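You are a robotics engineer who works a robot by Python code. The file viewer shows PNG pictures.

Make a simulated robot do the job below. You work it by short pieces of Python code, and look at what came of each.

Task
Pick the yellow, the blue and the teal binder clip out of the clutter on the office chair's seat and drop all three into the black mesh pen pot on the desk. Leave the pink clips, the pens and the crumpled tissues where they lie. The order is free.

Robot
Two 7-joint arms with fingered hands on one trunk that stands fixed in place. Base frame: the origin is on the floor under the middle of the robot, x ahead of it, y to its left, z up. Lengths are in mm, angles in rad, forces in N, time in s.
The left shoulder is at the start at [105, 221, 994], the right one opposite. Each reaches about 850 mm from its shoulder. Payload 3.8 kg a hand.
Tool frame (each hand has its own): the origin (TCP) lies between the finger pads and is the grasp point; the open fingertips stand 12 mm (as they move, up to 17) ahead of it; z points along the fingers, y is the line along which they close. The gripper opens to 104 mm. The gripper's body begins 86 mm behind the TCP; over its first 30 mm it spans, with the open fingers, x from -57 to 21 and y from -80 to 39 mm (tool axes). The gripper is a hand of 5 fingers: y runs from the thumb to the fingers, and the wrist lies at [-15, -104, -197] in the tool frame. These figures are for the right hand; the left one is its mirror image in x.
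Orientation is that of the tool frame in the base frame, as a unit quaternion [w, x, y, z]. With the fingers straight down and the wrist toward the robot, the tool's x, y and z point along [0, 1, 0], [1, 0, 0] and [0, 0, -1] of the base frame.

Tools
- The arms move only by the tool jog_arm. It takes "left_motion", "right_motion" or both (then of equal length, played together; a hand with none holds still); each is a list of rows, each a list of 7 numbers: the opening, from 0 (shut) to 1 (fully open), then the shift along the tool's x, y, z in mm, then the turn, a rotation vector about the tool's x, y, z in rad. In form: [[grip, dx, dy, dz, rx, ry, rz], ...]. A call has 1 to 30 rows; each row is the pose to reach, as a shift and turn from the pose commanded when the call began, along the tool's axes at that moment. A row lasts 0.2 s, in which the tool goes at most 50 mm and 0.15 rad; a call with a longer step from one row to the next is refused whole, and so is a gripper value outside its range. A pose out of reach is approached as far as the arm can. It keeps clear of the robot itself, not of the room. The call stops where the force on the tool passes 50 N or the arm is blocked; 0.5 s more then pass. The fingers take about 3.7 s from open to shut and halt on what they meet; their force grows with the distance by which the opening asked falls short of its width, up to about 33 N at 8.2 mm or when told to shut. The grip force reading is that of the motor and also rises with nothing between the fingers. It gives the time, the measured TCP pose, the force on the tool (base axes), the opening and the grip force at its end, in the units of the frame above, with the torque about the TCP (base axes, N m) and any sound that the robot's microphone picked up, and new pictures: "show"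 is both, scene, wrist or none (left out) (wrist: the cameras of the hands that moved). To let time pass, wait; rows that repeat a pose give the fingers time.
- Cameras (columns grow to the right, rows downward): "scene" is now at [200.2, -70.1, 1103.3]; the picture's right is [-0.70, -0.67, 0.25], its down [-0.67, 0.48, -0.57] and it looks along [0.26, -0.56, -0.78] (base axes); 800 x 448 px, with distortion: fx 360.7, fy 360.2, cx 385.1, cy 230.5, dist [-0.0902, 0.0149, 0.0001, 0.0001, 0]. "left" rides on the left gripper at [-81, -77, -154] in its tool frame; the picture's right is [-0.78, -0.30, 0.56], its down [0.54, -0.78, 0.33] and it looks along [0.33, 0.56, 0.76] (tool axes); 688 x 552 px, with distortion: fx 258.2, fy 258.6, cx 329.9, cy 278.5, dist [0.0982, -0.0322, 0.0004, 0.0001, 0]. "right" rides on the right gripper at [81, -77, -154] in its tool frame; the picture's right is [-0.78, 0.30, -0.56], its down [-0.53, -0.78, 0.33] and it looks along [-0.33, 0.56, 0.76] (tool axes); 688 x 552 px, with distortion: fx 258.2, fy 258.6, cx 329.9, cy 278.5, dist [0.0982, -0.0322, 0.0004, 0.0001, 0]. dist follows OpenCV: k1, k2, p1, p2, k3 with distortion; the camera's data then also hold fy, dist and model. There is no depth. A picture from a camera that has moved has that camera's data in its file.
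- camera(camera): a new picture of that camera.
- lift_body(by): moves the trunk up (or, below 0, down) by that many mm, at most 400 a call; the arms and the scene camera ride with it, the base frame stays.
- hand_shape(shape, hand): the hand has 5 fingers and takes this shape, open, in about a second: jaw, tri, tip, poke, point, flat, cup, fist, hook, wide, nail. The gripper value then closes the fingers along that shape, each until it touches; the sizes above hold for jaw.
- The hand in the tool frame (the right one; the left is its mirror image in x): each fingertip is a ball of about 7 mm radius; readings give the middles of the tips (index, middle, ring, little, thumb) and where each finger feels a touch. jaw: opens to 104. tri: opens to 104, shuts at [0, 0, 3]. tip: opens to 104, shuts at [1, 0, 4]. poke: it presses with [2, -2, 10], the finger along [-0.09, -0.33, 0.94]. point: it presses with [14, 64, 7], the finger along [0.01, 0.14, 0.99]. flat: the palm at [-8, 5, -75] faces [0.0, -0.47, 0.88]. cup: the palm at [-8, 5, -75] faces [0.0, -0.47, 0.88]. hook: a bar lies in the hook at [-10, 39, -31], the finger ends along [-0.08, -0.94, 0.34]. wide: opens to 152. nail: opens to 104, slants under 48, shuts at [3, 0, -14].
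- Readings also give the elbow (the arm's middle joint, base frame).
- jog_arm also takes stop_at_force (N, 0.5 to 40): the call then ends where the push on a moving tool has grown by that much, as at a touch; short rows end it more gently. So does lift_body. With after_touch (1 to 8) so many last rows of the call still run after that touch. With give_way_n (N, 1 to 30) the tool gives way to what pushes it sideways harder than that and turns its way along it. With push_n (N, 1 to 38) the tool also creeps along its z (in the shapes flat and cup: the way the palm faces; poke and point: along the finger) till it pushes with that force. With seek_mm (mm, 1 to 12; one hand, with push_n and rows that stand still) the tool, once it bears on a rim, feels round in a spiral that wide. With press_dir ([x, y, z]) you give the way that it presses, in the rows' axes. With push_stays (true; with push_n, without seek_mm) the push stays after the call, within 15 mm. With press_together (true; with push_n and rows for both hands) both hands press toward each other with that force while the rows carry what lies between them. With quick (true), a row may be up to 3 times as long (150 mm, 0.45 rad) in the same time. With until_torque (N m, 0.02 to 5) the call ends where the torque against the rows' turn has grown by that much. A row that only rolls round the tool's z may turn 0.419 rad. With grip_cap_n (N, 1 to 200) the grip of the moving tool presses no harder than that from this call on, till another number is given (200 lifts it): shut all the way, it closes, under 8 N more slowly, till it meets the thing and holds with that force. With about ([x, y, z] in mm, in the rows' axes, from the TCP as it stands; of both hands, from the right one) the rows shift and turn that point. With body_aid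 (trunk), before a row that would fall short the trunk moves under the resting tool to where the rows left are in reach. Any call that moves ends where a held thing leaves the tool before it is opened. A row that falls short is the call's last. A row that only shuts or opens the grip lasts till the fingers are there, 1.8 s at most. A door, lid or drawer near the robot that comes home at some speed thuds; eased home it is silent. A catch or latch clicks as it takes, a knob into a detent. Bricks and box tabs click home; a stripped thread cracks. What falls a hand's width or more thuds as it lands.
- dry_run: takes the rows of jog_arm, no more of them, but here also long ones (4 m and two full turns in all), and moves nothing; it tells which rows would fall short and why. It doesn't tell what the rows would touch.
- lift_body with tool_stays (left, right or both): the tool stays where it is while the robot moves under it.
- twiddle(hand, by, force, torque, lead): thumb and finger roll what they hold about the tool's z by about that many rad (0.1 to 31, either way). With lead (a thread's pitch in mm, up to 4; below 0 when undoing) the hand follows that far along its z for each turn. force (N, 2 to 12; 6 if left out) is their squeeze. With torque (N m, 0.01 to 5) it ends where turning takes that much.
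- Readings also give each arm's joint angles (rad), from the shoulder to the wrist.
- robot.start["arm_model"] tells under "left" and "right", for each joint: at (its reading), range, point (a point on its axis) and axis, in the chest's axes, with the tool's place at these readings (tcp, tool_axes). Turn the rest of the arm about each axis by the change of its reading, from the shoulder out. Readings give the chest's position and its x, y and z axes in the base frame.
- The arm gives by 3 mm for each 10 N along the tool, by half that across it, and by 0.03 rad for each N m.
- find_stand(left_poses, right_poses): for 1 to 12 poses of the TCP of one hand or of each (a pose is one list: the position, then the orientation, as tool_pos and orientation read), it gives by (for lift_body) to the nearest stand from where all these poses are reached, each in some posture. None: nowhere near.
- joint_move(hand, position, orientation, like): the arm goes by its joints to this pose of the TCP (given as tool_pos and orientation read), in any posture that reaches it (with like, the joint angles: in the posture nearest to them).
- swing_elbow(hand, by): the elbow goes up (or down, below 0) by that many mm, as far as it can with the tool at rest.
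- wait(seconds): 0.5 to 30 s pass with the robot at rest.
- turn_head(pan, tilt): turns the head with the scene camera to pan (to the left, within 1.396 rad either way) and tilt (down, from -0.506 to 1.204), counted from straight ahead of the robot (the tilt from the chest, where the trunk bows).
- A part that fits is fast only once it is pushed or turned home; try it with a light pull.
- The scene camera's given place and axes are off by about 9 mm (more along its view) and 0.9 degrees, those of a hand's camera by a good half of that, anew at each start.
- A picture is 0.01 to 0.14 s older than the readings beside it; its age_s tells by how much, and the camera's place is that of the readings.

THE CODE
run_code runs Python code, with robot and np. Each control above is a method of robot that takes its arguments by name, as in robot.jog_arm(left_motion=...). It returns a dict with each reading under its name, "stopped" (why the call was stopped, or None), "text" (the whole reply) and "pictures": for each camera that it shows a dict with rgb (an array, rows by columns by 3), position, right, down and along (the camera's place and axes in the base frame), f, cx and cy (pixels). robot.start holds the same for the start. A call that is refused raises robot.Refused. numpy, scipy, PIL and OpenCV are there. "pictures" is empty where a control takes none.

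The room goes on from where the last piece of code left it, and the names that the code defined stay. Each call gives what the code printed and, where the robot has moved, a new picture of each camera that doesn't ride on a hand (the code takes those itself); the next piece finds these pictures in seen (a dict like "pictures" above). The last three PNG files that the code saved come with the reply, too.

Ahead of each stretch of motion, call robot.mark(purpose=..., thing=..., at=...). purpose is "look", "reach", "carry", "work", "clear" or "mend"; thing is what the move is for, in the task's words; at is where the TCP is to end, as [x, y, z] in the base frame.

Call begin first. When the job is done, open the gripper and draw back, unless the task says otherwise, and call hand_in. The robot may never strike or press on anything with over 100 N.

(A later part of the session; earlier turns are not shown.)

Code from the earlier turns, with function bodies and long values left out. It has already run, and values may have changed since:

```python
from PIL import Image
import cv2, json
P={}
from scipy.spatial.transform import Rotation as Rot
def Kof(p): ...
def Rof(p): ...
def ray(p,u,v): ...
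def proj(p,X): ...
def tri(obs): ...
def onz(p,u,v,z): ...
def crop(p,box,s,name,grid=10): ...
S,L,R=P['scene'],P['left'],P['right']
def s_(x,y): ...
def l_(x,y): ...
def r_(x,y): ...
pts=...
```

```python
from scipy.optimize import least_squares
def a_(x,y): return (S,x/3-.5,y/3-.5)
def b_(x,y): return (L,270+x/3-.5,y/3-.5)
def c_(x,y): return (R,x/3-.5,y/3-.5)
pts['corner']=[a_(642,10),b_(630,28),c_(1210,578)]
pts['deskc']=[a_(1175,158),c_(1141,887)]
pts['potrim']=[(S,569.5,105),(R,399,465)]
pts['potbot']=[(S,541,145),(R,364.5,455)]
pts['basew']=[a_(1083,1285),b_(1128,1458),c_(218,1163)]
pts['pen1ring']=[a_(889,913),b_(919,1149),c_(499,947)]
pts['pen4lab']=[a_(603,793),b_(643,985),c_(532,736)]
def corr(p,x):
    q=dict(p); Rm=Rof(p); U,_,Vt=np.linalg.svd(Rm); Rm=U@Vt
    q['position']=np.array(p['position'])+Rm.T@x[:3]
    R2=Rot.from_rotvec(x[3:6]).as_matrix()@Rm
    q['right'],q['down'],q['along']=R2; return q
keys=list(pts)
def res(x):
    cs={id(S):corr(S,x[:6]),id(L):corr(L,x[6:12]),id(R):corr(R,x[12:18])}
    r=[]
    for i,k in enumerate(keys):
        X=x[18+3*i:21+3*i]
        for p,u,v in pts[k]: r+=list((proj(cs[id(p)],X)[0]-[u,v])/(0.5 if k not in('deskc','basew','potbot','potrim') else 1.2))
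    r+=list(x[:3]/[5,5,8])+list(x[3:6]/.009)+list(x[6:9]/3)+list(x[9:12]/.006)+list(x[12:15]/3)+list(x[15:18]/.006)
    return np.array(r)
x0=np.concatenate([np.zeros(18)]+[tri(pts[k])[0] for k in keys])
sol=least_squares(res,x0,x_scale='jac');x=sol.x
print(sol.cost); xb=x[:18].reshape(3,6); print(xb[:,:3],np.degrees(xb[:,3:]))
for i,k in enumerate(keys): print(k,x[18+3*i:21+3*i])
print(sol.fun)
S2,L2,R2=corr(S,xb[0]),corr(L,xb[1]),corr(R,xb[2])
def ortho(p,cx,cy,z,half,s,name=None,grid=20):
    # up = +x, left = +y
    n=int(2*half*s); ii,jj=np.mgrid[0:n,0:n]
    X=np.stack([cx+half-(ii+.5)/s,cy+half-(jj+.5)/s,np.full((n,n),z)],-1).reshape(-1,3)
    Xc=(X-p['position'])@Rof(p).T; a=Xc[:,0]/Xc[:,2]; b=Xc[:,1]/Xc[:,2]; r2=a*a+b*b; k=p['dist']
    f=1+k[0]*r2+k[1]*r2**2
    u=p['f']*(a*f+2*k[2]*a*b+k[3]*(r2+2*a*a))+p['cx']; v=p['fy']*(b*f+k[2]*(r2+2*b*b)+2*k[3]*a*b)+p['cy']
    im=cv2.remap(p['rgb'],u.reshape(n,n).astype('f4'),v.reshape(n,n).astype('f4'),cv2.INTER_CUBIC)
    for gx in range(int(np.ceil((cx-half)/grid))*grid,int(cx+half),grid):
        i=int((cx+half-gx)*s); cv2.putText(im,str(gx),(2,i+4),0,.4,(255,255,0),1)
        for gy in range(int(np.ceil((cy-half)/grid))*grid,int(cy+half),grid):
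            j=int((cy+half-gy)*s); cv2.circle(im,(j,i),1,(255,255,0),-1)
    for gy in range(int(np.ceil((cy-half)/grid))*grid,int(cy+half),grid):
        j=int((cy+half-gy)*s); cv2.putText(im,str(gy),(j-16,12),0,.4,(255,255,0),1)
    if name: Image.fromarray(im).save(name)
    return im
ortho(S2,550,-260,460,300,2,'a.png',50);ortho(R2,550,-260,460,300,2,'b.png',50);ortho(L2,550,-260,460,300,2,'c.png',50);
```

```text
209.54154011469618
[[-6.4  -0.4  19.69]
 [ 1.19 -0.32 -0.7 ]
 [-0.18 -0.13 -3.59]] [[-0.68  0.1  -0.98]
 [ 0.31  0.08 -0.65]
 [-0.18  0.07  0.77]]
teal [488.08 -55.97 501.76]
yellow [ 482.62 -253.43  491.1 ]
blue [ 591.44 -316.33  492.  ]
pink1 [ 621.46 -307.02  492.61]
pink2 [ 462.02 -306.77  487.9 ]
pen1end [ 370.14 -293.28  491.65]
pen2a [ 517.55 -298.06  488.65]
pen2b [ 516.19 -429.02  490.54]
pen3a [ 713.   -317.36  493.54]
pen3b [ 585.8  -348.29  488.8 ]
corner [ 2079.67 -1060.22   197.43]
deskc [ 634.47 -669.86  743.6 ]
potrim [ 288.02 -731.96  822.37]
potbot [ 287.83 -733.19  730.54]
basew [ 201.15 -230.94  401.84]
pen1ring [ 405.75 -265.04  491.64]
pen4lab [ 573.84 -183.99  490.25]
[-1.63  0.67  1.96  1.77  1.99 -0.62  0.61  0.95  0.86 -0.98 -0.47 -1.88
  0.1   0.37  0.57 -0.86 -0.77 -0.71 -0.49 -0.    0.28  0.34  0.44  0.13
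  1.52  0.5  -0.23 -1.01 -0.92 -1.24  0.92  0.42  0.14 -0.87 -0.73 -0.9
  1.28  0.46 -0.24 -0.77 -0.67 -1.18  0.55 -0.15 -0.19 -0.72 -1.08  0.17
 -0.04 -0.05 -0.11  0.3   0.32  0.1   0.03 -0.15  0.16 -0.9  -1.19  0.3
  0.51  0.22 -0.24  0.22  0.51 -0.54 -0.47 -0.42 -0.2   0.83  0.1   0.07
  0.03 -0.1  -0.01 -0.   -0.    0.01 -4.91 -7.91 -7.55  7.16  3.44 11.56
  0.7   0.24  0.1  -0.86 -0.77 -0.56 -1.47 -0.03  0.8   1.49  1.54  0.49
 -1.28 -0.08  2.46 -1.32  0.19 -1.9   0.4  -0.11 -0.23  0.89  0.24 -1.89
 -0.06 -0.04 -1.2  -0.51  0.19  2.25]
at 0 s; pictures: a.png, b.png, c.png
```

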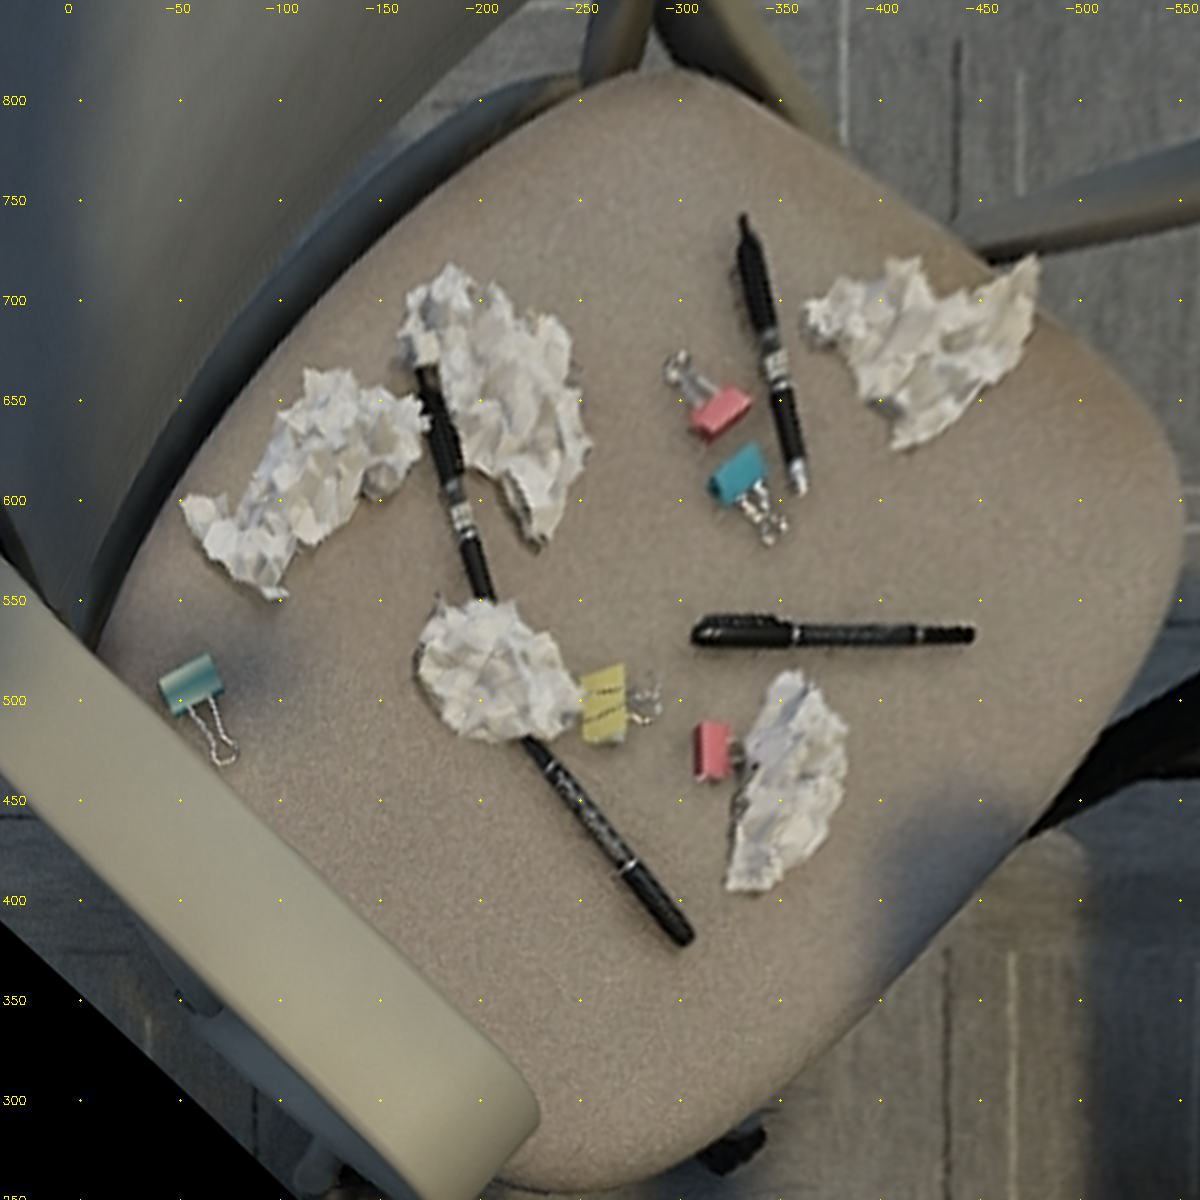

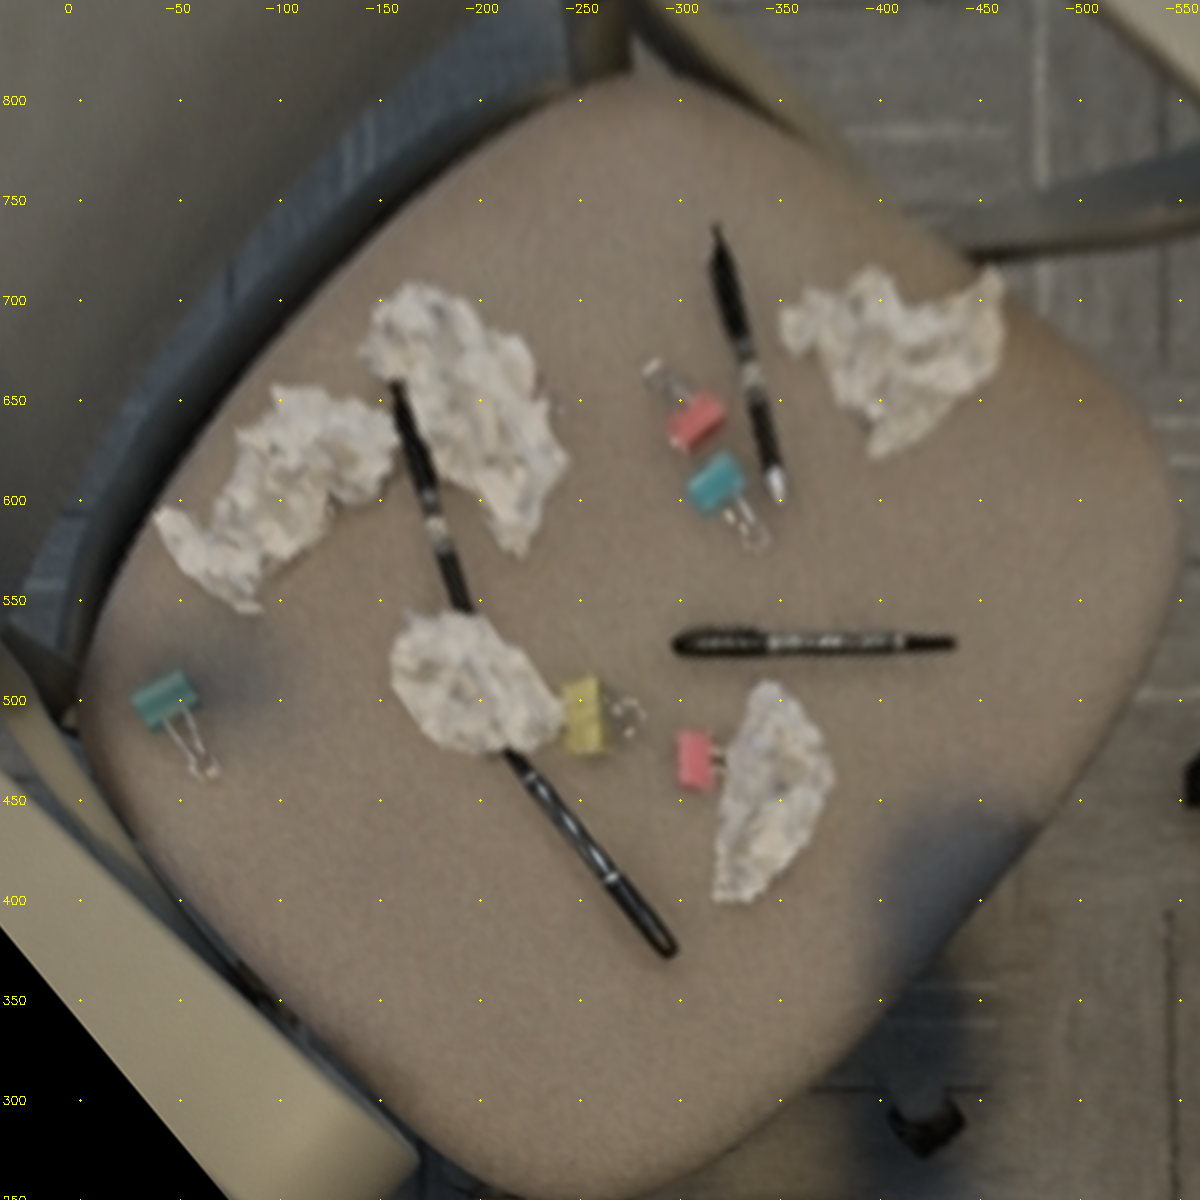

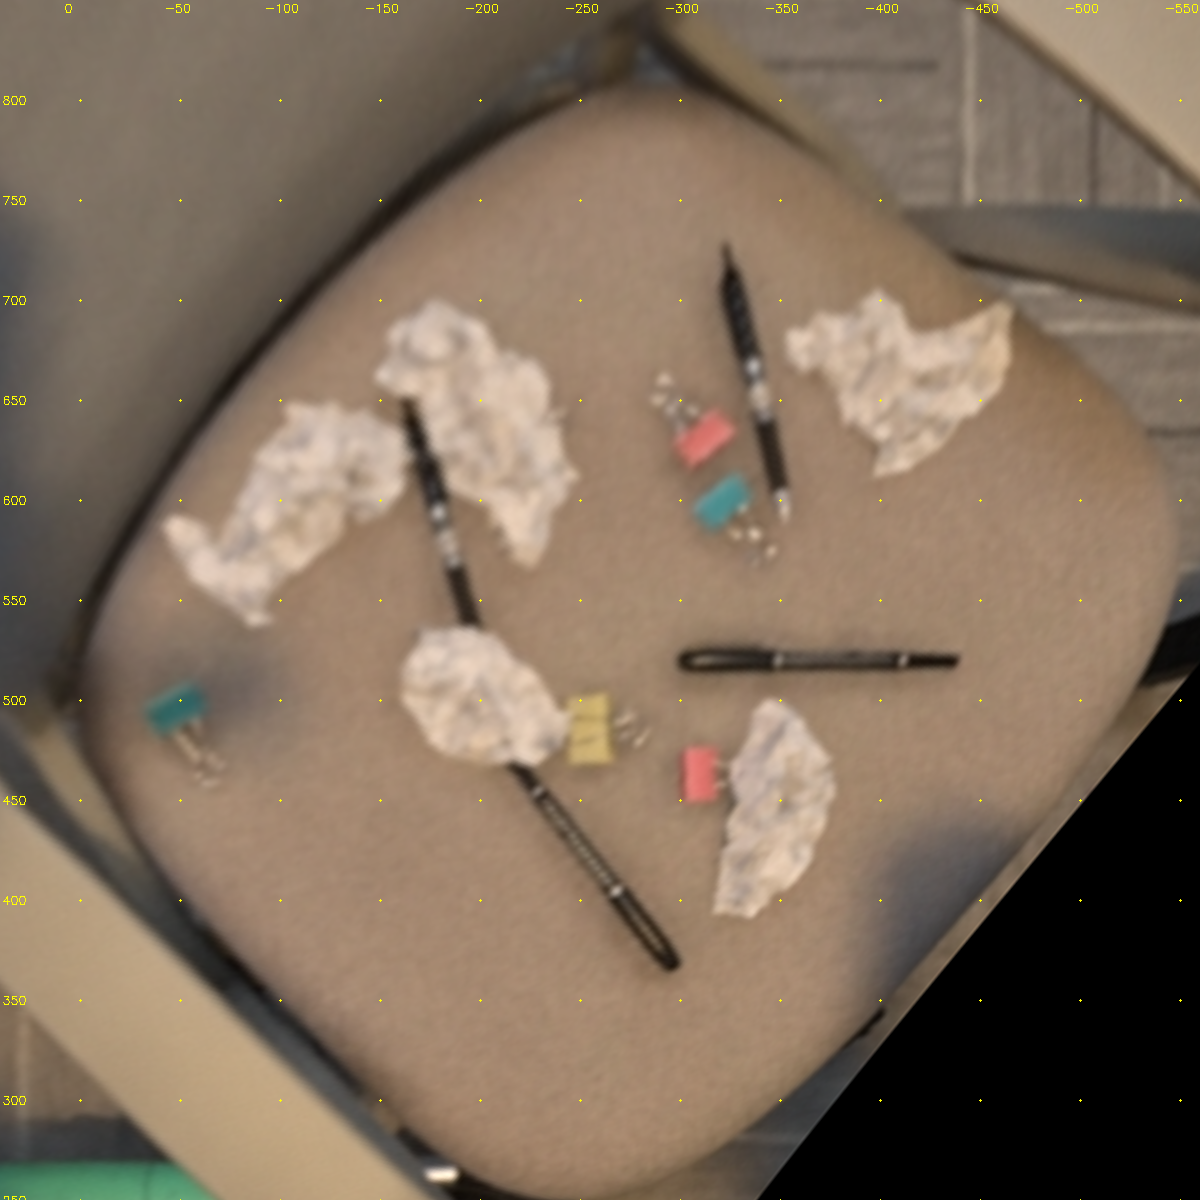

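```python
del pts['basew']; keys=list(pts)
x0=np.concatenate([np.zeros(18)]+[tri(pts[k])[0] for k in keys])
sol=least_squares(res,x0,x_scale='jac');x=sol.x
print(sol.cost); xb=x[:18].reshape(3,6); print(xb[:,:3],np.degrees(xb[:,3:]))
cov=np.linalg.inv(sol.jac.T@sol.jac); sd=np.sqrt(np.diag(cov))
for i,k in enumerate(keys): print(k,x[18+3*i:21+3*i],sd[18+3*i:21+3*i])
print(sol.fun)
S2,L2,R2=corr(S,xb[0]),corr(L,xb[1]),corr(R,xb[2])
mp={id(S):S2,id(L):L2,id(R):R2}
def tri2(o): return tri([(mp[id(p)],u,v) for p,u,v in o])
print('near arm front inner',tri2([a_(968,1115),b_(1015,1465),c_(205,1050)]))
print('near arm front outer',tri2([a_(968,1255),b_(1003,1578),c_(50,1103)]))
print('near arm back inner',tri2([a_(105,1030),b_(395,1170),c_(85,472)]))
print('far arm front inner',tri2([a_(965,350),b_(1075,595),c_(950,830)]))
print('far arm front outer',tri2([a_(965,290),b_(1080,515),c_(992,790)]))
print('back top far',tri2([b_(310,420),c_(915,40)]))
print('back bottom near',tri2([b_(475,1168),c_(170,608)]))
print('back bottom far',tri2([a_(535,410),b_(580,705),c_(800,595)]))
```

```text
13.04649620833733
[[-3.7  -5.11 12.08]
 [-1.48  0.24 -0.61]
 [-0.97  2.22 -0.9 ]] [[-0.02  0.14 -0.65]
 [ 0.22  0.07 -0.23]
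 [ 0.01 -0.08  0.45]]
teal [495.65 -50.97 476.64] [ 5.5   4.98 16.35]
yellow [ 488.   -256.02  470.37] [ 5.34  3.81 16.46]
blue [ 600.4  -320.75  470.91] [ 7.47  4.51 17.02]
pink1 [ 631.52 -311.12  471.27] [ 8.11  4.45 17.11]
pink2 [ 466.64 -310.99  467.57] [ 5.05  4.26 16.64]
pen1end [ 371.93 -297.18  471.73] [ 3.87  4.04 16.32]
pen2a [ 523.98 -301.97  467.99] [ 6.    4.22 16.76]
pen2b [ 522.73 -436.94  469.9 ] [ 6.14  6.24 17.25]
pen3a [ 726.75 -321.87  470.86] [10.29  4.74 17.65]
pen3b [ 594.57 -353.73  467.62] [ 7.41  4.96 17.21]
corner [ 2312.84 -1174.18    62.05] [105.12  51.76  62.04]
deskc [ 636.38 -675.53  738.64] [11.6  14.45 14.45]
potrim [ 284.26 -723.32  828.91] [ 3.61 15.42 12.04]
potbot [ 284.06 -727.16  736.19] [ 3.83 15.43 14.43]
pen1ring [ 408.63 -268.09  471.37] [ 4.22  3.82 16.29]
pen4lab [ 582.84 -184.11  468.12] [ 7.05  3.81 16.74]
[ 0.03 -0.21 -0.58  0.47  0.16  0.34  0.41  0.51  0.42 -0.61 -0.34 -0.98
  0.07  0.39  0.52 -0.64 -0.5  -0.71 -0.33  0.06  0.17  0.43  0.56 -0.03
  0.72  0.09 -0.3  -0.28 -0.3  -0.33 -0.74 -0.45 -0.01  0.29  0.12  0.88
  0.97  0.24 -0.38 -0.33 -0.3  -0.66 -0.62 -0.11  0.24  0.13  0.13  0.32
  0.34  0.18 -0.17  0.16  0.27 -0.46 -0.23 -0.13  0.25 -0.54 -0.71  0.31
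 -0.02  0.14  0.11  0.13  0.37 -0.27 -0.04 -0.04 -0.02  0.08  0.43  0.31
  0.12 -0.43  0.09  0.07  0.02 -0.09 -0.3  -0.56 -0.25 -0.04 -0.31  1.
 -0.64 -0.29 -0.18  1.13  0.9   0.69 -0.74 -1.02  1.51 -0.05  0.27 -1.27
 -0.49  0.08 -0.2   0.64  0.19 -0.68 -0.32  0.74 -0.3   0.02 -0.24  1.3 ]
near arm front inner (array([ 268.88, -193.07,  605.25]), array([0.67, 1.47, 1.45]))
near arm front outer (array([ 225.72, -156.95,  594.97]), array([1.39, 1.86, 1.64]))
near arm back inner (array([505.9 ,  42.75, 634.34]), array([0.58, 2.38, 2.01]))
far arm front inner (array([ 662.01, -530.76,  608.67]), array([3.11, 0.79, 2.99]))
far arm front outer (array([ 692.89, -544.52,  645.08]), array([7.06, 3.14, 8.03]))
back top far (array([ 799.22, -201.47, 1001.07]), array([6.44, 6.44]))
back bottom near (array([494.97,   7.54, 546.23]), array([1.21, 1.21]))
back bottom far (array([ 817.87, -287.4 ,  558.2 ]), array([ 4.63,  8.64, 13.07]))
at 0 s; pictures: none, as the robot has not moved
```

```python
from scipy.spatial.transform import Slerp
from scipy.interpolate import CubicSpline, PchipInterpolator
last=robot.start
def q2R(q): return Rot.from_quat([q[1],q[2],q[3],q[0]])
def R2q(r): q=r.as_quat(); return [q[3],q[0],q[1],q[2]]
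def pose(r=None):
    r=r or last; return np.array(r['right_tool_pos'],float),q2R(r['right_orientation'])
R0=Rot.from_matrix(np.array([[0,1,0],[1,0,0],[0,0,-1.]]).T)
def yawR(deg): return Rot.from_euler('z',deg,degrees=True)*R0
def rows_of(seq,base=None):
    p0,r0=base or pose()
    return [[float(g)]+[float(v) for v in r0.inv().apply(np.array(p,float)-p0)]+[float(v) for v in (r0.inv()*r).as_rotvec()] for p,r,g in seq]
def show(r):
    for k in ['stopped','time_s','right_tool_pos','right_orientation','right_force','right_torque','right_finger_gap','right_finger_force','right_fingertips','right_joint angles','right_elbow','chest position']:
        print(k,r.get(k))
    for k in r:
        if k not in robot.start: print(k,r[k])
plan=[((488,-256,610),yawR(0),.45),((488,-256,460),yawR(0),.45),((488,-256,560),yawR(0),.3),((380,-520,880),yawR(-25),.3),((284,-723,880),yawR(-50),.3),((284,-723,830),yawR(-50),.3),
((284,-723,880),yawR(-50),.3),((420,-520,860),yawR(-55),.3),((600,-321,560),yawR(-57),.3),((600,-321,460),yawR(-57),.3),((600,-321,560),yawR(-57),.3),((420,-520,860),yawR(-55),.3),((284,-723,880),yawR(-50),.3),
((420,-480,850),yawR(20),.3),((490,-200,700),yawR(90),.3),((496,-80,560),yawR(119),.3),((496,-51,465),yawR(119),.3)]
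d=robot.dry_run(right_motion=rows_of(plan)); print(d['text'])
print(robot.find_stand(right_poses=[list(map(float,p))+R2q(r) for p,r,g in [plan[i] for i in (1,4,5,9,15,16)]])['text'])
print(robot.camera(camera='right')['text'])
```

```text
right hand would fall short: row 1, 2, 3 (row 1: joint 4 at its end (1 is at the shoulder); short by 343.0 mm and 0.0 rad; another posture of the arm reaches the last pose; with body_aid the robot looks for a place from which the rows are in reach)
right fingertips at the last pose, as now bent (base frame): [[464.0, -2.0, 463.0], [478.0, 8.0, 462.0], [493.0, 16.0, 466.0], [507.0, 21.0, 485.0], [526.0, -101.0, 464.0]]
by: 0.0
taken
at 0 s; pictures: scene
```

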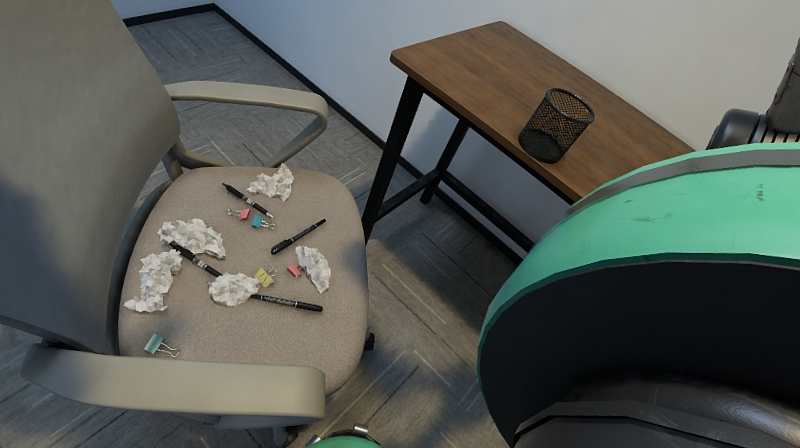

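```python
def path(wps,g0=None,step=44,rstep=0.13,base=None,ease=(2,3),n=None):
    """wps: list of (pos,rot,grip); smooth path from the present pose; returns seq"""
    p0,r0=base or pose()
    if g0 is None: g0=wps[0][2]
    Ps=np.array([p0]+[w[0] for w in wps],float); Rs=Rot.concatenate([r0]+[w[1] for w in wps]); Gs=np.array([g0]+[w[2] for w in wps])
    seg=[max(np.linalg.norm(Ps[i+1]-Ps[i])/step,(Rs[i].inv()*Rs[i+1]).magnitude()/rstep,1e-3) for i in range(len(wps))]
    t=np.concatenate([[0],np.cumsum(seg)])
    fp=PchipInterpolator(t,Ps); fr=Slerp(t,Rs)
    tt=np.linspace(0,t[-1],600); pp=fp(tt); rr=fr(tt)
    ds=np.maximum(np.linalg.norm(np.diff(pp,axis=0),axis=1)/step,(rr[:-1].inv()*rr[1:]).magnitude()/rstep)+1e-9
    s=np.concatenate([[0],np.cumsum(ds)]); tot=s[-1]
    N=n or 1
    while True:
        v=np.array([min(1,(i+1)/(ease[0]+1),(N-i)/(ease[1]+1)) for i in range(N)])
        if v.sum()>=tot: break
        N+=1
    sk=np.cumsum(v)/v.sum()*tot; tk=np.clip(np.interp(sk,s,tt),0,t[-1])
    return [(fp(a),fr(a),float(np.interp(a,t,Gs))) for a in tk]
seq=path([((435,-375,860),yawR(0),.6),((486,-258,590),yawR(0),.44)],g0=1)
print(len(seq)); print(robot.dry_run(right_motion=rows_of(seq+[((488,-256,455),yawR(0),.44)]))['text'])
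AM=robot.start['arm_model']['right']
def fk(q,r=None):
    r=r or last
    C=np.array(r['chest axes']).T; c=np.array(r['chest position'])
    Rm=np.eye(3); t=np.zeros(3); out=[]
    for i in range(7):
        a=np.array(AM['axis'][i]); p=np.array(AM['point'][i])
        out.append(C@(Rm@p+t)+c)
        Ri=Rot.from_rotvec(a/np.linalg.norm(a)*(q[i]-AM['at'][i])).as_matrix()
        t=Rm@(p-Ri@p)+t; Rm=Rm@Ri
    return C@(Rm@np.array(AM['tcp'])+t)+c, C@Rm@np.array(AM['tool_axes']).T, np.array(out)
print(fk(last['right_joint angles']))
```

```text
15
right hand would fall short: row 16 (row 16: joint 1, 2 at its end (1 is at the shoulder); short by 19.0 mm and 0.0 rad; another posture of the arm reaches the last pose; with body_aid the robot looks for a place from which the rows are in reach)
right fingertips at the last pose, as now bent (base frame): [[547.0, -248.0, 453.0], [548.0, -265.0, 452.0], [548.0, -282.0, 456.0], [546.0, -297.0, 475.0], [430.0, -254.0, 454.0]]
(array([ 319.28, -391.67, 1060.36]), array([[-0.,  1., -0.],
       [ 1.,  0., -0.],
       [-0., -0., -1.]]), array([[ 105.09, -151.5 ,  994.54],
       [ 105.09, -220.6 ,  994.53],
       [  94.93, -306.5 ,  980.85],
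       [  83.05, -512.6 ,  975.43],
       [ 127.96, -497.06, 1073.57],
       [ 215.19, -406.66, 1257.84],
       [ 248.24, -406.66, 1213.88]]))
at 0 s; pictures: scene
```

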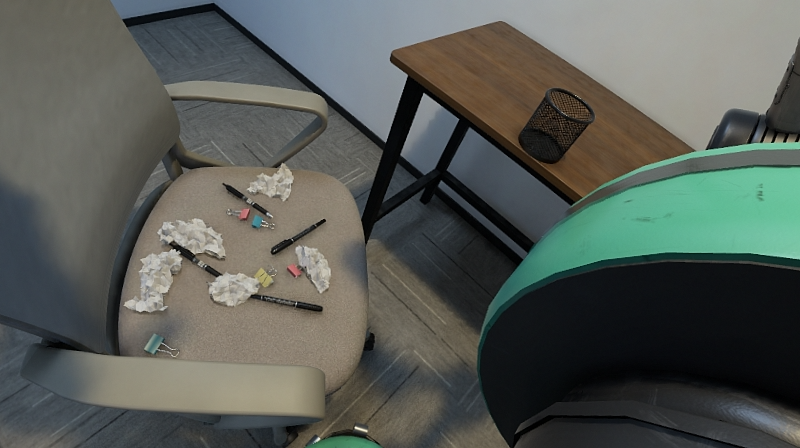

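```python
lim=np.array(AM['range'])
def ferr(q,p,r):
    a,Rm,o=fk(q); return np.concatenate([(np.array(p)-a)/1000,Rot.from_matrix(r.as_matrix()@Rm.T).as_rotvec()*.3])
def jac(q,p,r):
    e=ferr(q,p,r); return e,np.array([(e-ferr(q+1e-5*np.eye(7)[i],p,r))/1e-5 for i in range(7)]).T
def follow(seq,q=None,pr=True):
    q=np.array(last['right_joint angles'] if q is None else q,float)
    for p,r,g in seq:
        for it in range(25):
            e,J=jac(q,p,r)
            if np.linalg.norm(e)<2e-4: break
            dq=J.T@np.linalg.solve(J@J.T+1e-5*np.eye(6),e); dq*=min(1,.08/np.abs(dq).max()); q=np.clip(q+dq,lim[:,0],lim[:,1])
        if pr: print(np.round(p),q,np.round(fk(q)[2][3]),round(np.linalg.norm(e)*1000,1))
    return q
follow(seq+[((488,-256,455),yawR(0),.44)])
tail=[((488,-256,z),yawR(0),.44) for z in (540,500,450)]
for mid in [(435,-375,860),(400,-450,860),(360,-480,860),(330,-490,880),(470,-330,860)]:
    sq=path([(mid,yawR(0),.6),((486,-258,590),yawR(0),.44)],g0=1)
    print(mid,robot.dry_run(right_motion=rows_of(sq+tail))['text'].split('\n')[0],follow(sq+tail,pr=False))
```

```text
[ 326. -394. 1048.] [-0.31  1.34  1.76  2.2   1.8  -1.97  0.45] [  77. -512.  968.] 0.0
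[ 343. -393. 1025.] [-0.35  1.3   1.71  2.24  1.75 -1.89  0.43] [  70. -510.  959.] 0.0
[ 368. -391.  990.] [-0.4   1.25  1.62  2.29  1.67 -1.77  0.41] [  61. -507.  949.] 0.0
[ 391. -388.  955.] [-0.46  1.22  1.52  2.33  1.59 -1.65  0.41] [  54. -505.  943.] 0.0
[ 412. -383.  917.] [-0.52  1.2   1.43  2.35  1.49 -1.53  0.42] [  49. -503.  940.] 0.0
[ 429. -378.  878.] [-0.58  1.19  1.32  2.37  1.39 -1.4   0.44] [  45. -503.  940.] 0.0
[ 441. -371.  838.] [-0.64  1.2   1.22  2.38  1.29 -1.28  0.47] [  44. -503.  941.] 0.0
[ 453. -360.  798.] [-0.7   1.23  1.11  2.38  1.17 -1.16  0.54] [  49. -505.  946.] 0.0
[ 463. -346.  759.] [-0.74  1.3   1.    2.36  1.04 -1.05  0.65] [  64. -508.  955.] 0.0
[ 472. -330.  720.] [-0.79  1.4   0.88  2.33  0.89 -0.95  0.8 ] [  87. -512.  965.] 0.0
[ 478. -311.  683.] [-0.83  1.53  0.78  2.29  0.73 -0.86  1.01] [ 122. -513.  979.] 0.0
[ 483. -291.  645.] [-0.91  1.7   0.71  2.24  0.56 -0.8   1.26] [ 165. -508.  991.] 0.0
[ 485. -275.  618.] [-1.    1.82  0.71  2.2   0.43 -0.78  1.45] [ 199. -499.  993.] 0.2
[ 486. -264.  599.] [-1.07  1.9   0.72  2.16  0.36 -0.78  1.56] [ 220. -490.  990.] 0.0
[ 486. -258.  590.] [-1.11  1.94  0.73  2.15  0.33 -0.79  1.61] [ 230. -486.  987.] 0.0
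[ 488 -256  455] [-1.15  2.45  0.42  1.77 -0.08 -0.72  2.41] [ 338. -398.  986.] 92.6
(435, -375, 860) right hand would fall short: row 18 (row 18: joint 1, 2 at its end (1 is at the shoulder); short by 24.0 mm and 0.0 rad; another posture of the arm reaches the last pose; with body_aid the robot looks for a place from which the rows are in reach) [-1.15  2.57  0.3   1.74 -0.12 -0.72  2.61]
(400, -450, 860) right hand would fall short: row 19 (row 19: joint 1, 2 at its end (1 is at the shoulder); short by 25.0 mm and 0.0 rad; another posture of the arm reaches the last pose; with body_aid the robot looks for a place from which the rows are in reach) [-1.15  2.57  0.3   1.74 -0.12 -0.72  2.61]
(360, -480, 860) every row is in reach [ 0.18  0.64 -0.39  1.73  0.15 -0.76  0.62]
(330, -490, 880) every row is in reach [ 0.13  0.52 -0.27  1.73  0.16 -0.77  0.45]
(470, -330, 860) right hand would fall short: row 18 (row 18: joint 1, 2 at its end (1 is at the shoulder); short by 24.0 mm and 0.0 rad; another posture of the arm reaches the last pose; with body_aid the robot looks for a place from which the rows are in reach) [-1.15  2.57  0.3   1.74 -0.12 -0.72  2.61]
at 0 s; pictures: scene
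```

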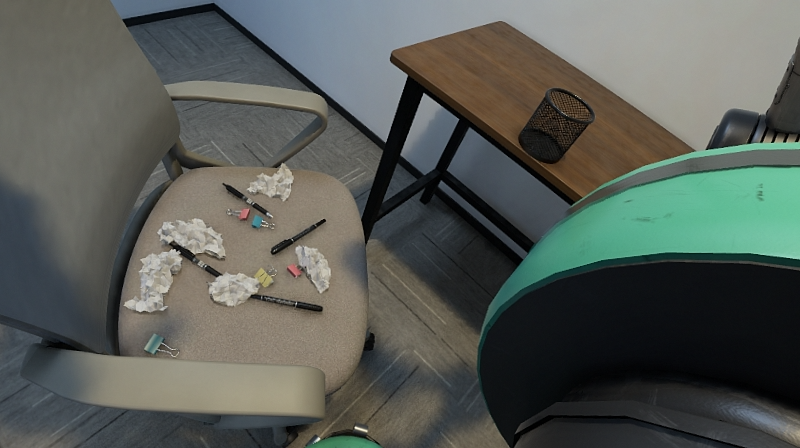

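```python
def sim(legs,q=None,base=None):
    b=base or pose()
    for nm,w in legs:
        sq=path(w,base=b); qs=[]
        for s in sq:
            q=follow([s],q,pr=False); qs.append(np.append(q,np.linalg.norm(ferr(q,s[0],s[1]))*1000))
        qs=np.array(qs); b=(sq[-1][0],sq[-1][1])
        print(nm,len(sq),'q',q,'elbow',np.round(fk(q)[2][3]),'maxerr',qs[:,7].max().round(1),'margin',np.minimum(qs[:,:7]-lim[:,0],lim[:,1]-qs[:,:7]).min(0))
    return q
sim([('toY',[((350,-480,865),yawR(0),.6),((486,-258,590),yawR(0),.44)]),
('Y',[((488,-256,462),yawR(0),.4)]),
('pot',[((480,-275,580),yawR(0),.4),((370,-520,870),yawR(-15),.4),((284,-723,890),yawR(-30),.4)]),
('toB',[((400,-540,860),yawR(-45),.4),((598,-322,560),yawR(-57),.4),((600,-321,462),yawR(-57),.4)]),
('pot',[((590,-330,580),yawR(-57),.4),((400,-540,870),yawR(-45),.4),((284,-723,890),yawR(-30),.4)]),
('toT',[((380,-500,860),yawR(20),.4),((490,-190,640),yawR(100),.4),((496,-80,540),yawR(119),.4),((496,-51,470),yawR(119),.4)]),
('pot',[((496,-80,540),yawR(119),.4),((490,-190,640),yawR(100),.4),((380,-500,860),yawR(20),.4),((284,-723,890),yawR(-10),.4)]),
])
```

```text
toY 17 q [ 0.12  0.78 -0.2   2.15  0.34 -1.11  0.59] elbow [  87. -421.  781.] maxerr 0.2 margin [0.66 1.15 0.79 0.2  1.06 0.01 2.41]
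Y 6 q [ 0.15  0.62 -0.34  1.77  0.17 -0.79  0.57] elbow [  87. -382.  750.] maxerr 0.2 margin [1.27 1.02 2.22 0.4  2.54 0.93 2.41]
pot 20 q [-0.19  0.98  1.51  1.58  1.06 -1.71 -0.24] elbow [  37. -480.  876.] maxerr 0.2 margin [0.93 1.04 1.06 0.09 1.68 0.26 2.38]
toB 20 q [-1.15  2.57  0.54  1.3   0.98 -0.85  2.43] elbow [ 359. -367.  989.] maxerr 141.9 margin [0.   0.   1.08 0.28 1.81 0.26 0.57]
pot 20 q [ 1.45  2.32 -1.23  1.58  2.   -0.92 -0.2 ] elbow [ -50. -454. 1082.] maxerr 116.1 margin [0.   0.   1.33 0.29 0.86 0.72 0.59]
toT 26 q [ 1.27  0.4  -1.54  1.05  1.88 -1.06 -1.7 ] elbow [ 330. -308.  828.] maxerr 0.2 margin [1.36 0.23 1.02 0.44 0.74 0.9  1.3 ]
pot 24 q [ 1.59  2.21 -1.24  1.4   2.13 -1.13 -0.66] elbow [ -36. -472. 1052.] maxerr 0.2 margin [1.35 0.3  1.02 0.43 0.73 0.87 1.34]
at 0 s; pictures: none, as the robot has not moved
```

```python
LOG=[]
def go(seq,show_='wrist',check=True,**kw):
    global last
    rows=rows_of(seq)
    if check:
        d=robot.dry_run(right_motion=rows)['text']
        if not d.startswith('every row'): print('NOT RUN:',d); return None
    r=robot.jog_arm(right_motion=rows,show=show_,**kw); last=r; LOG.append(r); print(r['text']); return r
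def snap(name=None,cam='right',s=2):
    p=robot.camera(camera=cam)['pictures'][cam]; p['tool']=pose(); p['tips']=np.array(last['right_fingertips'])
    if name: Image.fromarray(p['rgb']).resize((p['rgb'].shape[1]*s,p['rgb'].shape[0]*s),Image.BICUBIC).save(name)
    return p
robot.mark(purpose='reach',thing='yellow binder clip',at=[488,-256,465])
last=robot.hand_shape(shape='nail',hand='right'); print(last['right_fingertips'])
seq=path([((350,-480,865),yawR(0),.62),((486,-258,590),yawR(0),.44)],g0=1)
r=go(seq)
V1=snap('a.png')
print({k:v for k,v in V1.items() if k!='rgb'})
```

```text
[[0.7, 58.1, 2.9], [-8.9, -2.9, -43.3], [-25.1, -6.5, -52.5], [-36.8, -8.3, -56.0], [0.6, -58.4, 2.3]]
time_s: 5.0
left_tool_pos: [489.5, -96.6, 1139.3]
left_orientation: [0.0, 0.706, 0.708, -0.001]
left_force: [0.1, -1.1, 0.1]
left_torque: [0.01, -0.03, -0.01]
left_finger_gap: 103.7
left_finger_force: 0.1
left_shape: jaw
left_fingertips: [[-6.6, 58.5, 3.4], [10.9, 58.6, 4.3], [27.7, 60.4, 0.4], [42.6, 57.1, -19.1], [0.4, -59.7, 1.7]]
left_joint angles: [2.417, -0.031, -1.058, 1.258, 1.253, -2.009, 1.183]
left_elbow: [354.1, 186.7, 1150.4]
right_tool_pos: [489.1, -257.0, 592.0]
right_orientation: [-0.001, 0.707, 0.707, 0.0]
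right_force: [0.6, -0.2, 0.0]
right_torque: [0.01, 0.02, -0.03]
right_finger_gap: 46.0
right_finger_force: 0.0
right_shape: nail
right_fingertips: [[0.8, 29.8, -14.2], [-8.0, -3.9, -48.4], [-25.2, -7.1, -56.3], [-36.9, -7.9, -61.8], [0.6, -31.0, -15.0]]
right_joint angles: [0.138, 0.773, -0.208, 2.142, 0.34, -1.115, 0.592]
right_elbow: [90.8, -419.8, 777.7]
right joints allow a turn about the tool's z of: [1.571, -3.84]
trunk travel left (down, up): [-94.0, 362.0]
chest position: [66.9, -1.3, 1007.5]
chest axes: [[0.9428, 0.0001, -0.3332], [0.0, 1.0, 0.0001], [0.3332, -0.0001, 0.9428]]
head pan, tilt: [-0.836, 0.709]
{'position': array([ 410.9, -174.8,  745.4]), 'right': array([ 0.3 , -0.78,  0.56]), 'down': array([-0.78, -0.53, -0.33]), 'along': array([ 0.56, -0.33, -0.76]), 'f': 258.2, 'cx': 329.9, 'cy': 278.5, 'fy': 258.6, 'dist': array([ 0.1 , -0.03,  0.  ,  0.  ,  0.  ]), 'model': 'radial', 'age_s': 0.034, 'tool': (array([ 489.1, -257. ,  592. ]), Rotation.from_matrix(array([[ 0.,  1., -0.],
                            [ 1.,  0.,  0.],
                            [ 0., -0., -1.]]))), 'tips': array([[  0.8,  29.8, -14.2],
       [ -8. ,  -3.9, -48.4],
       [-25.2,  -7.1, -56.3],
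       [-36.9,  -7.9, -61.8],
       [  0.6, -31. , -15. ]])}
at 5 s; pictures: scene, a.png
```

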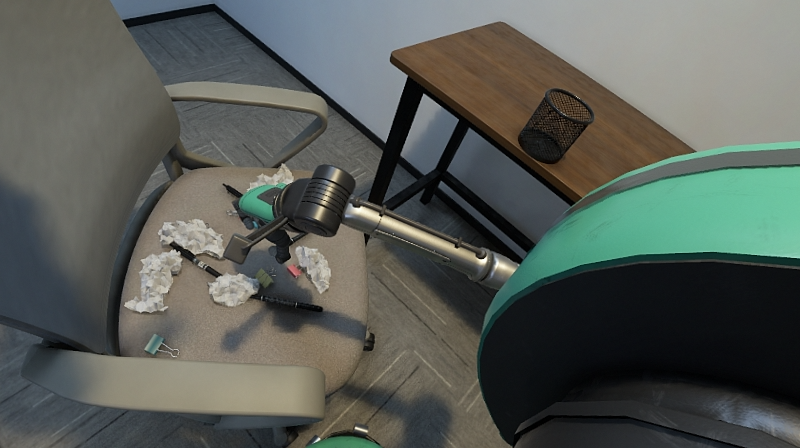

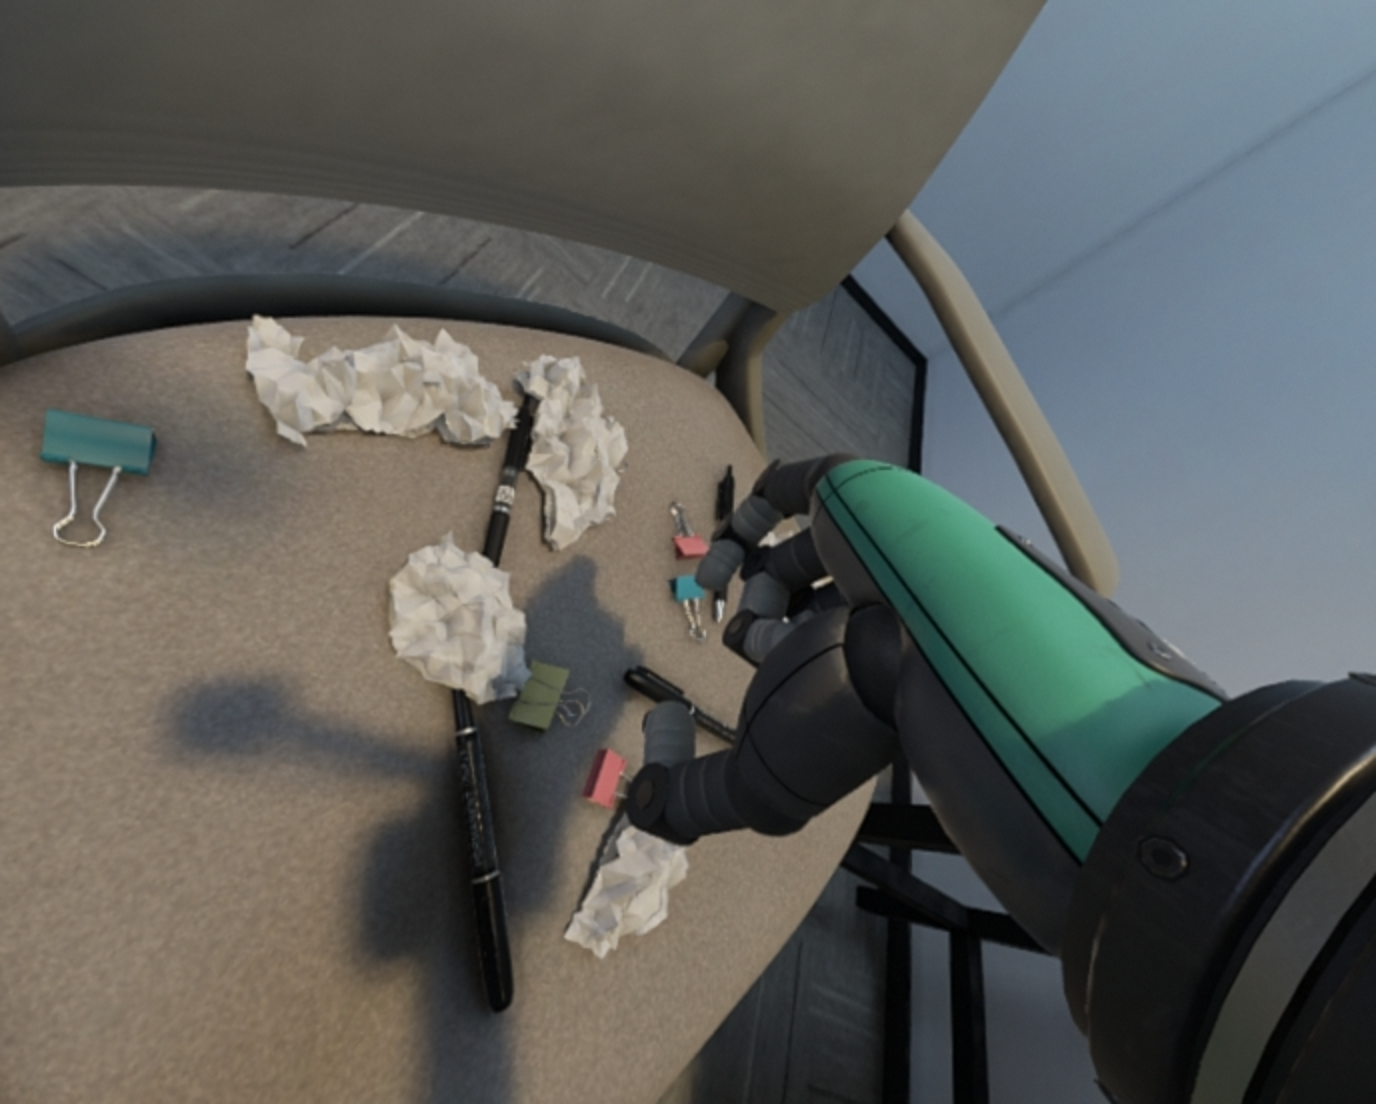

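```python
print(fk(last['right_joint angles'])[0], fk(last['right_joint angles'],robot.start)[0], seen['scene']['position'])
crop(V1,(215,300,375,440),8,'a.png'); crop(V1,(300,215,400,335),10,'b.png'); crop(V1,(5,185,105,285),10,'c.png');
```

```text
[ 487.25 -256.96  590.81] [ 487.61 -255.26  590.39] [ 199.7  -70.1 1104.2]
at 5 s; pictures: a.png, b.png, c.png
```

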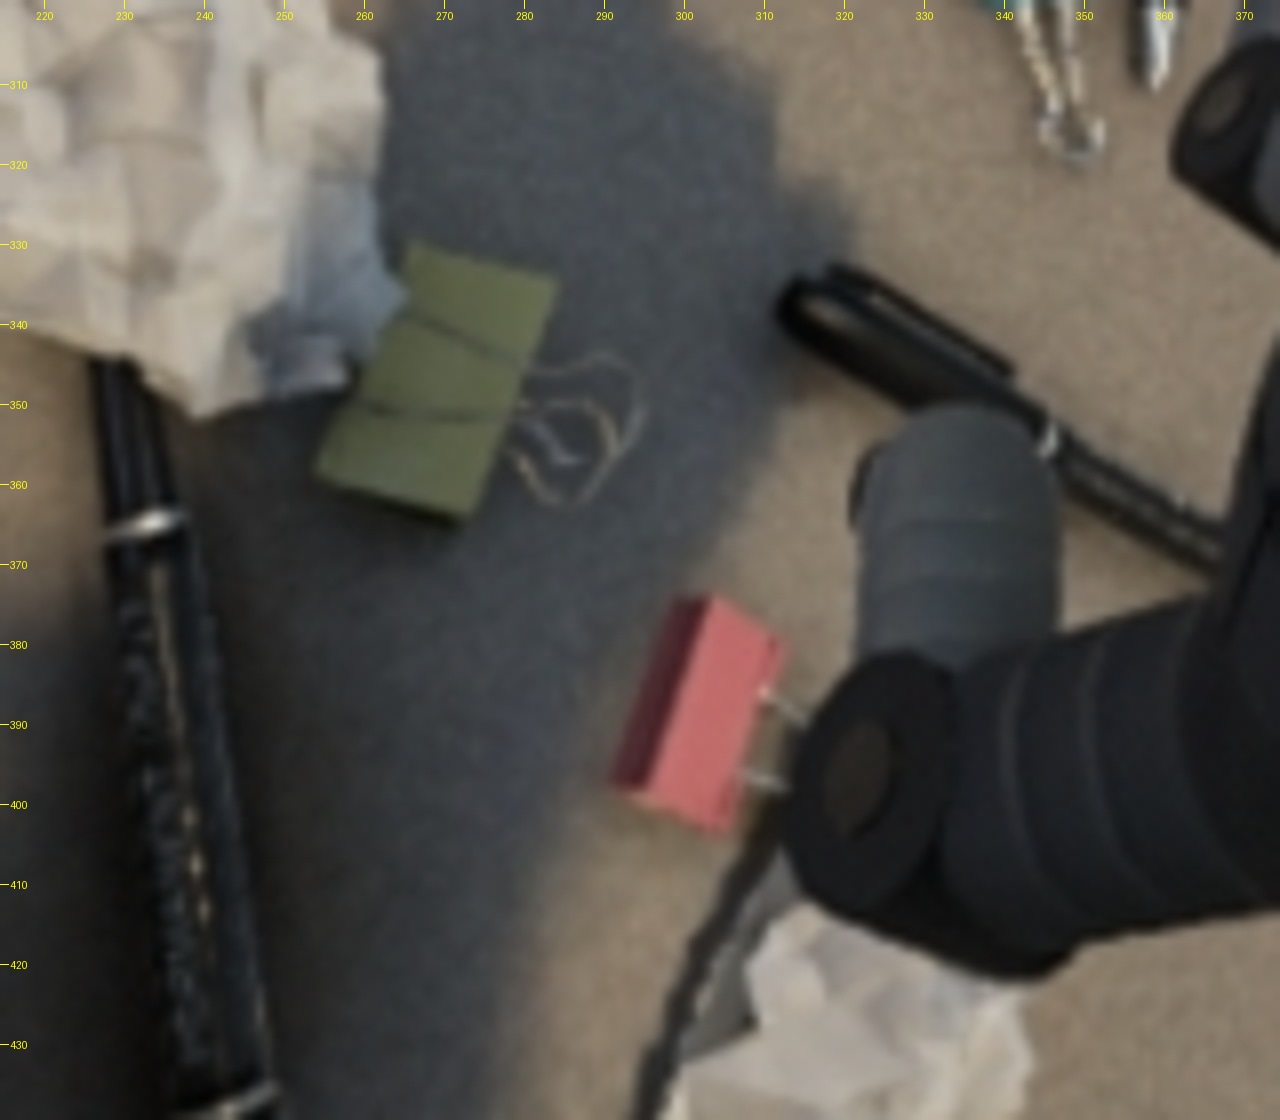

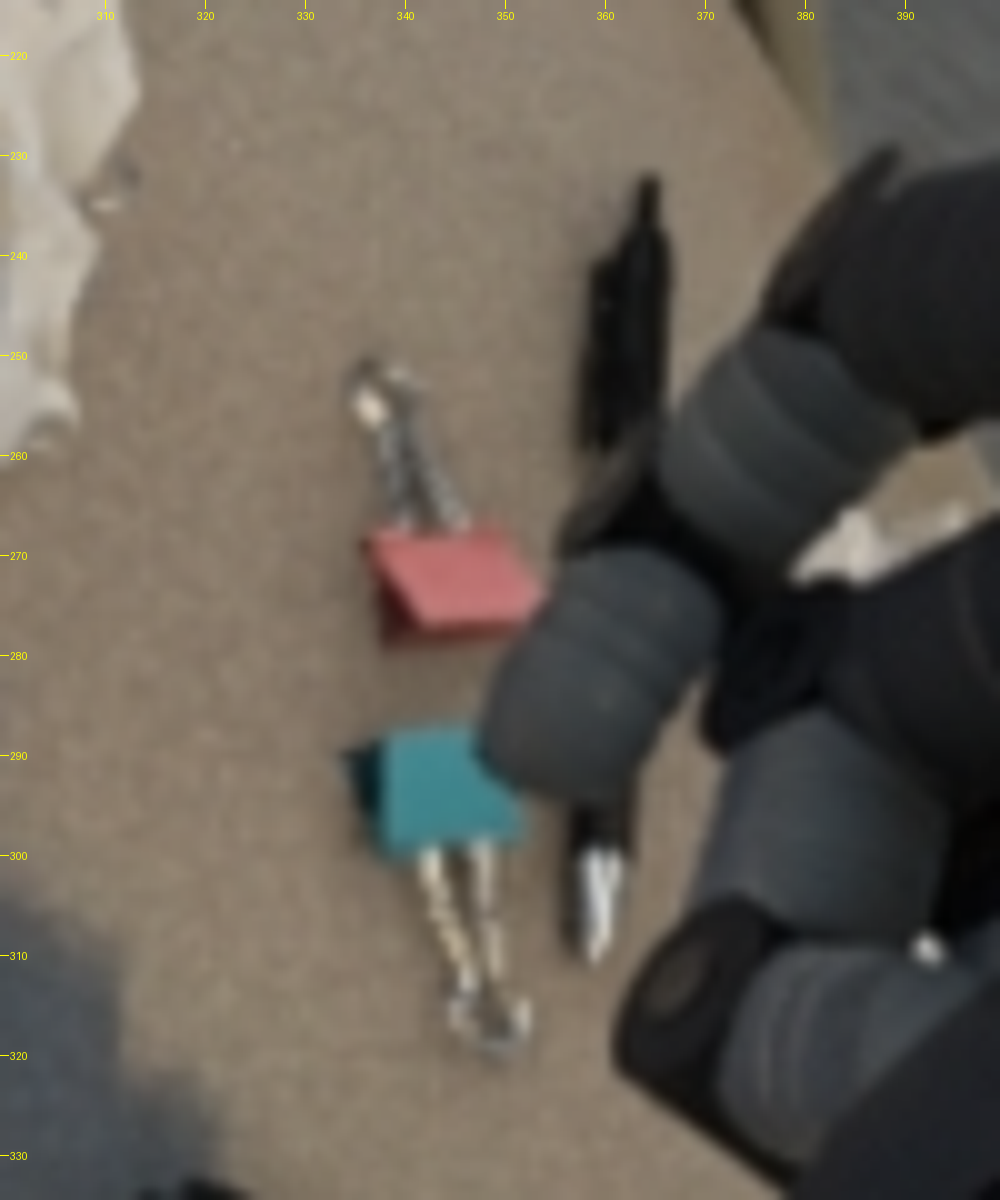

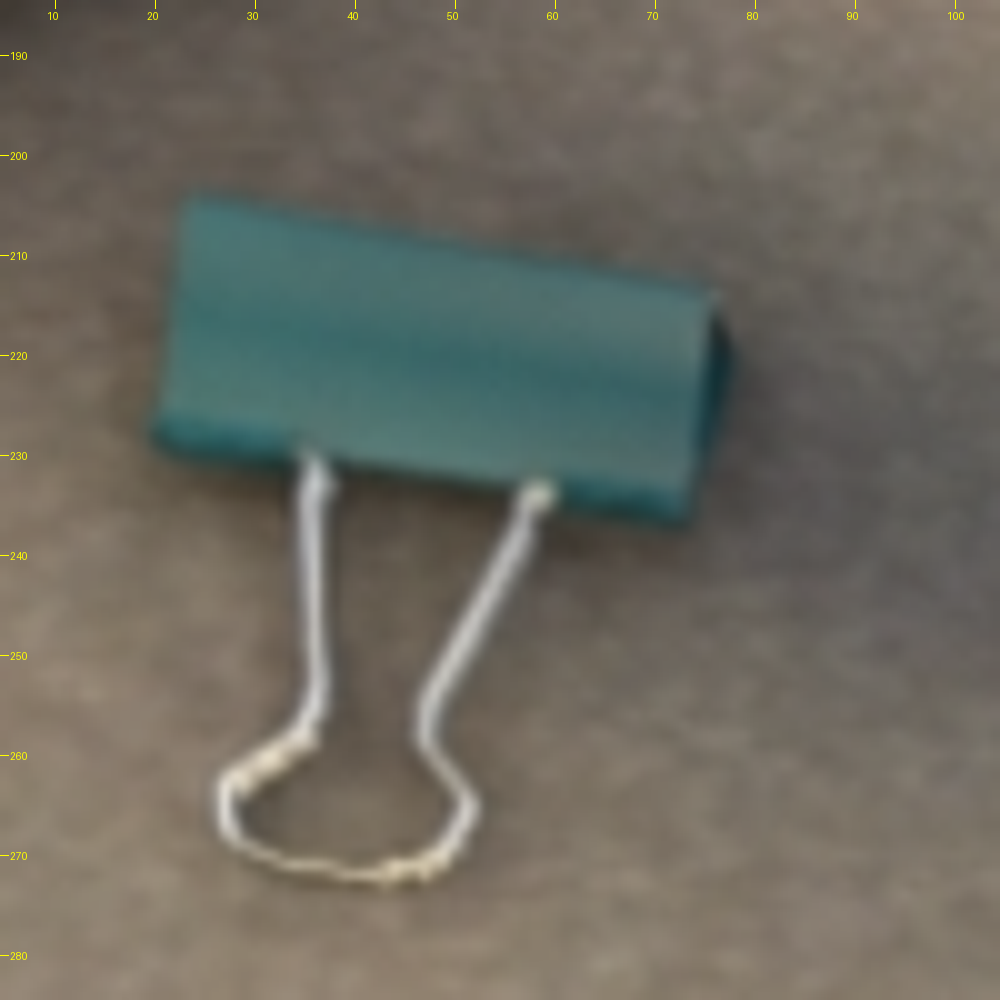

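```python
crop(S,(240,235,335,320),12,'a.png'); crop(S,(212,175,292,240),14,'b.png'); crop(S,(135,320,195,370),16,'c.png');
```

```text
at 5 s; pictures: a.png, b.png, c.png
```

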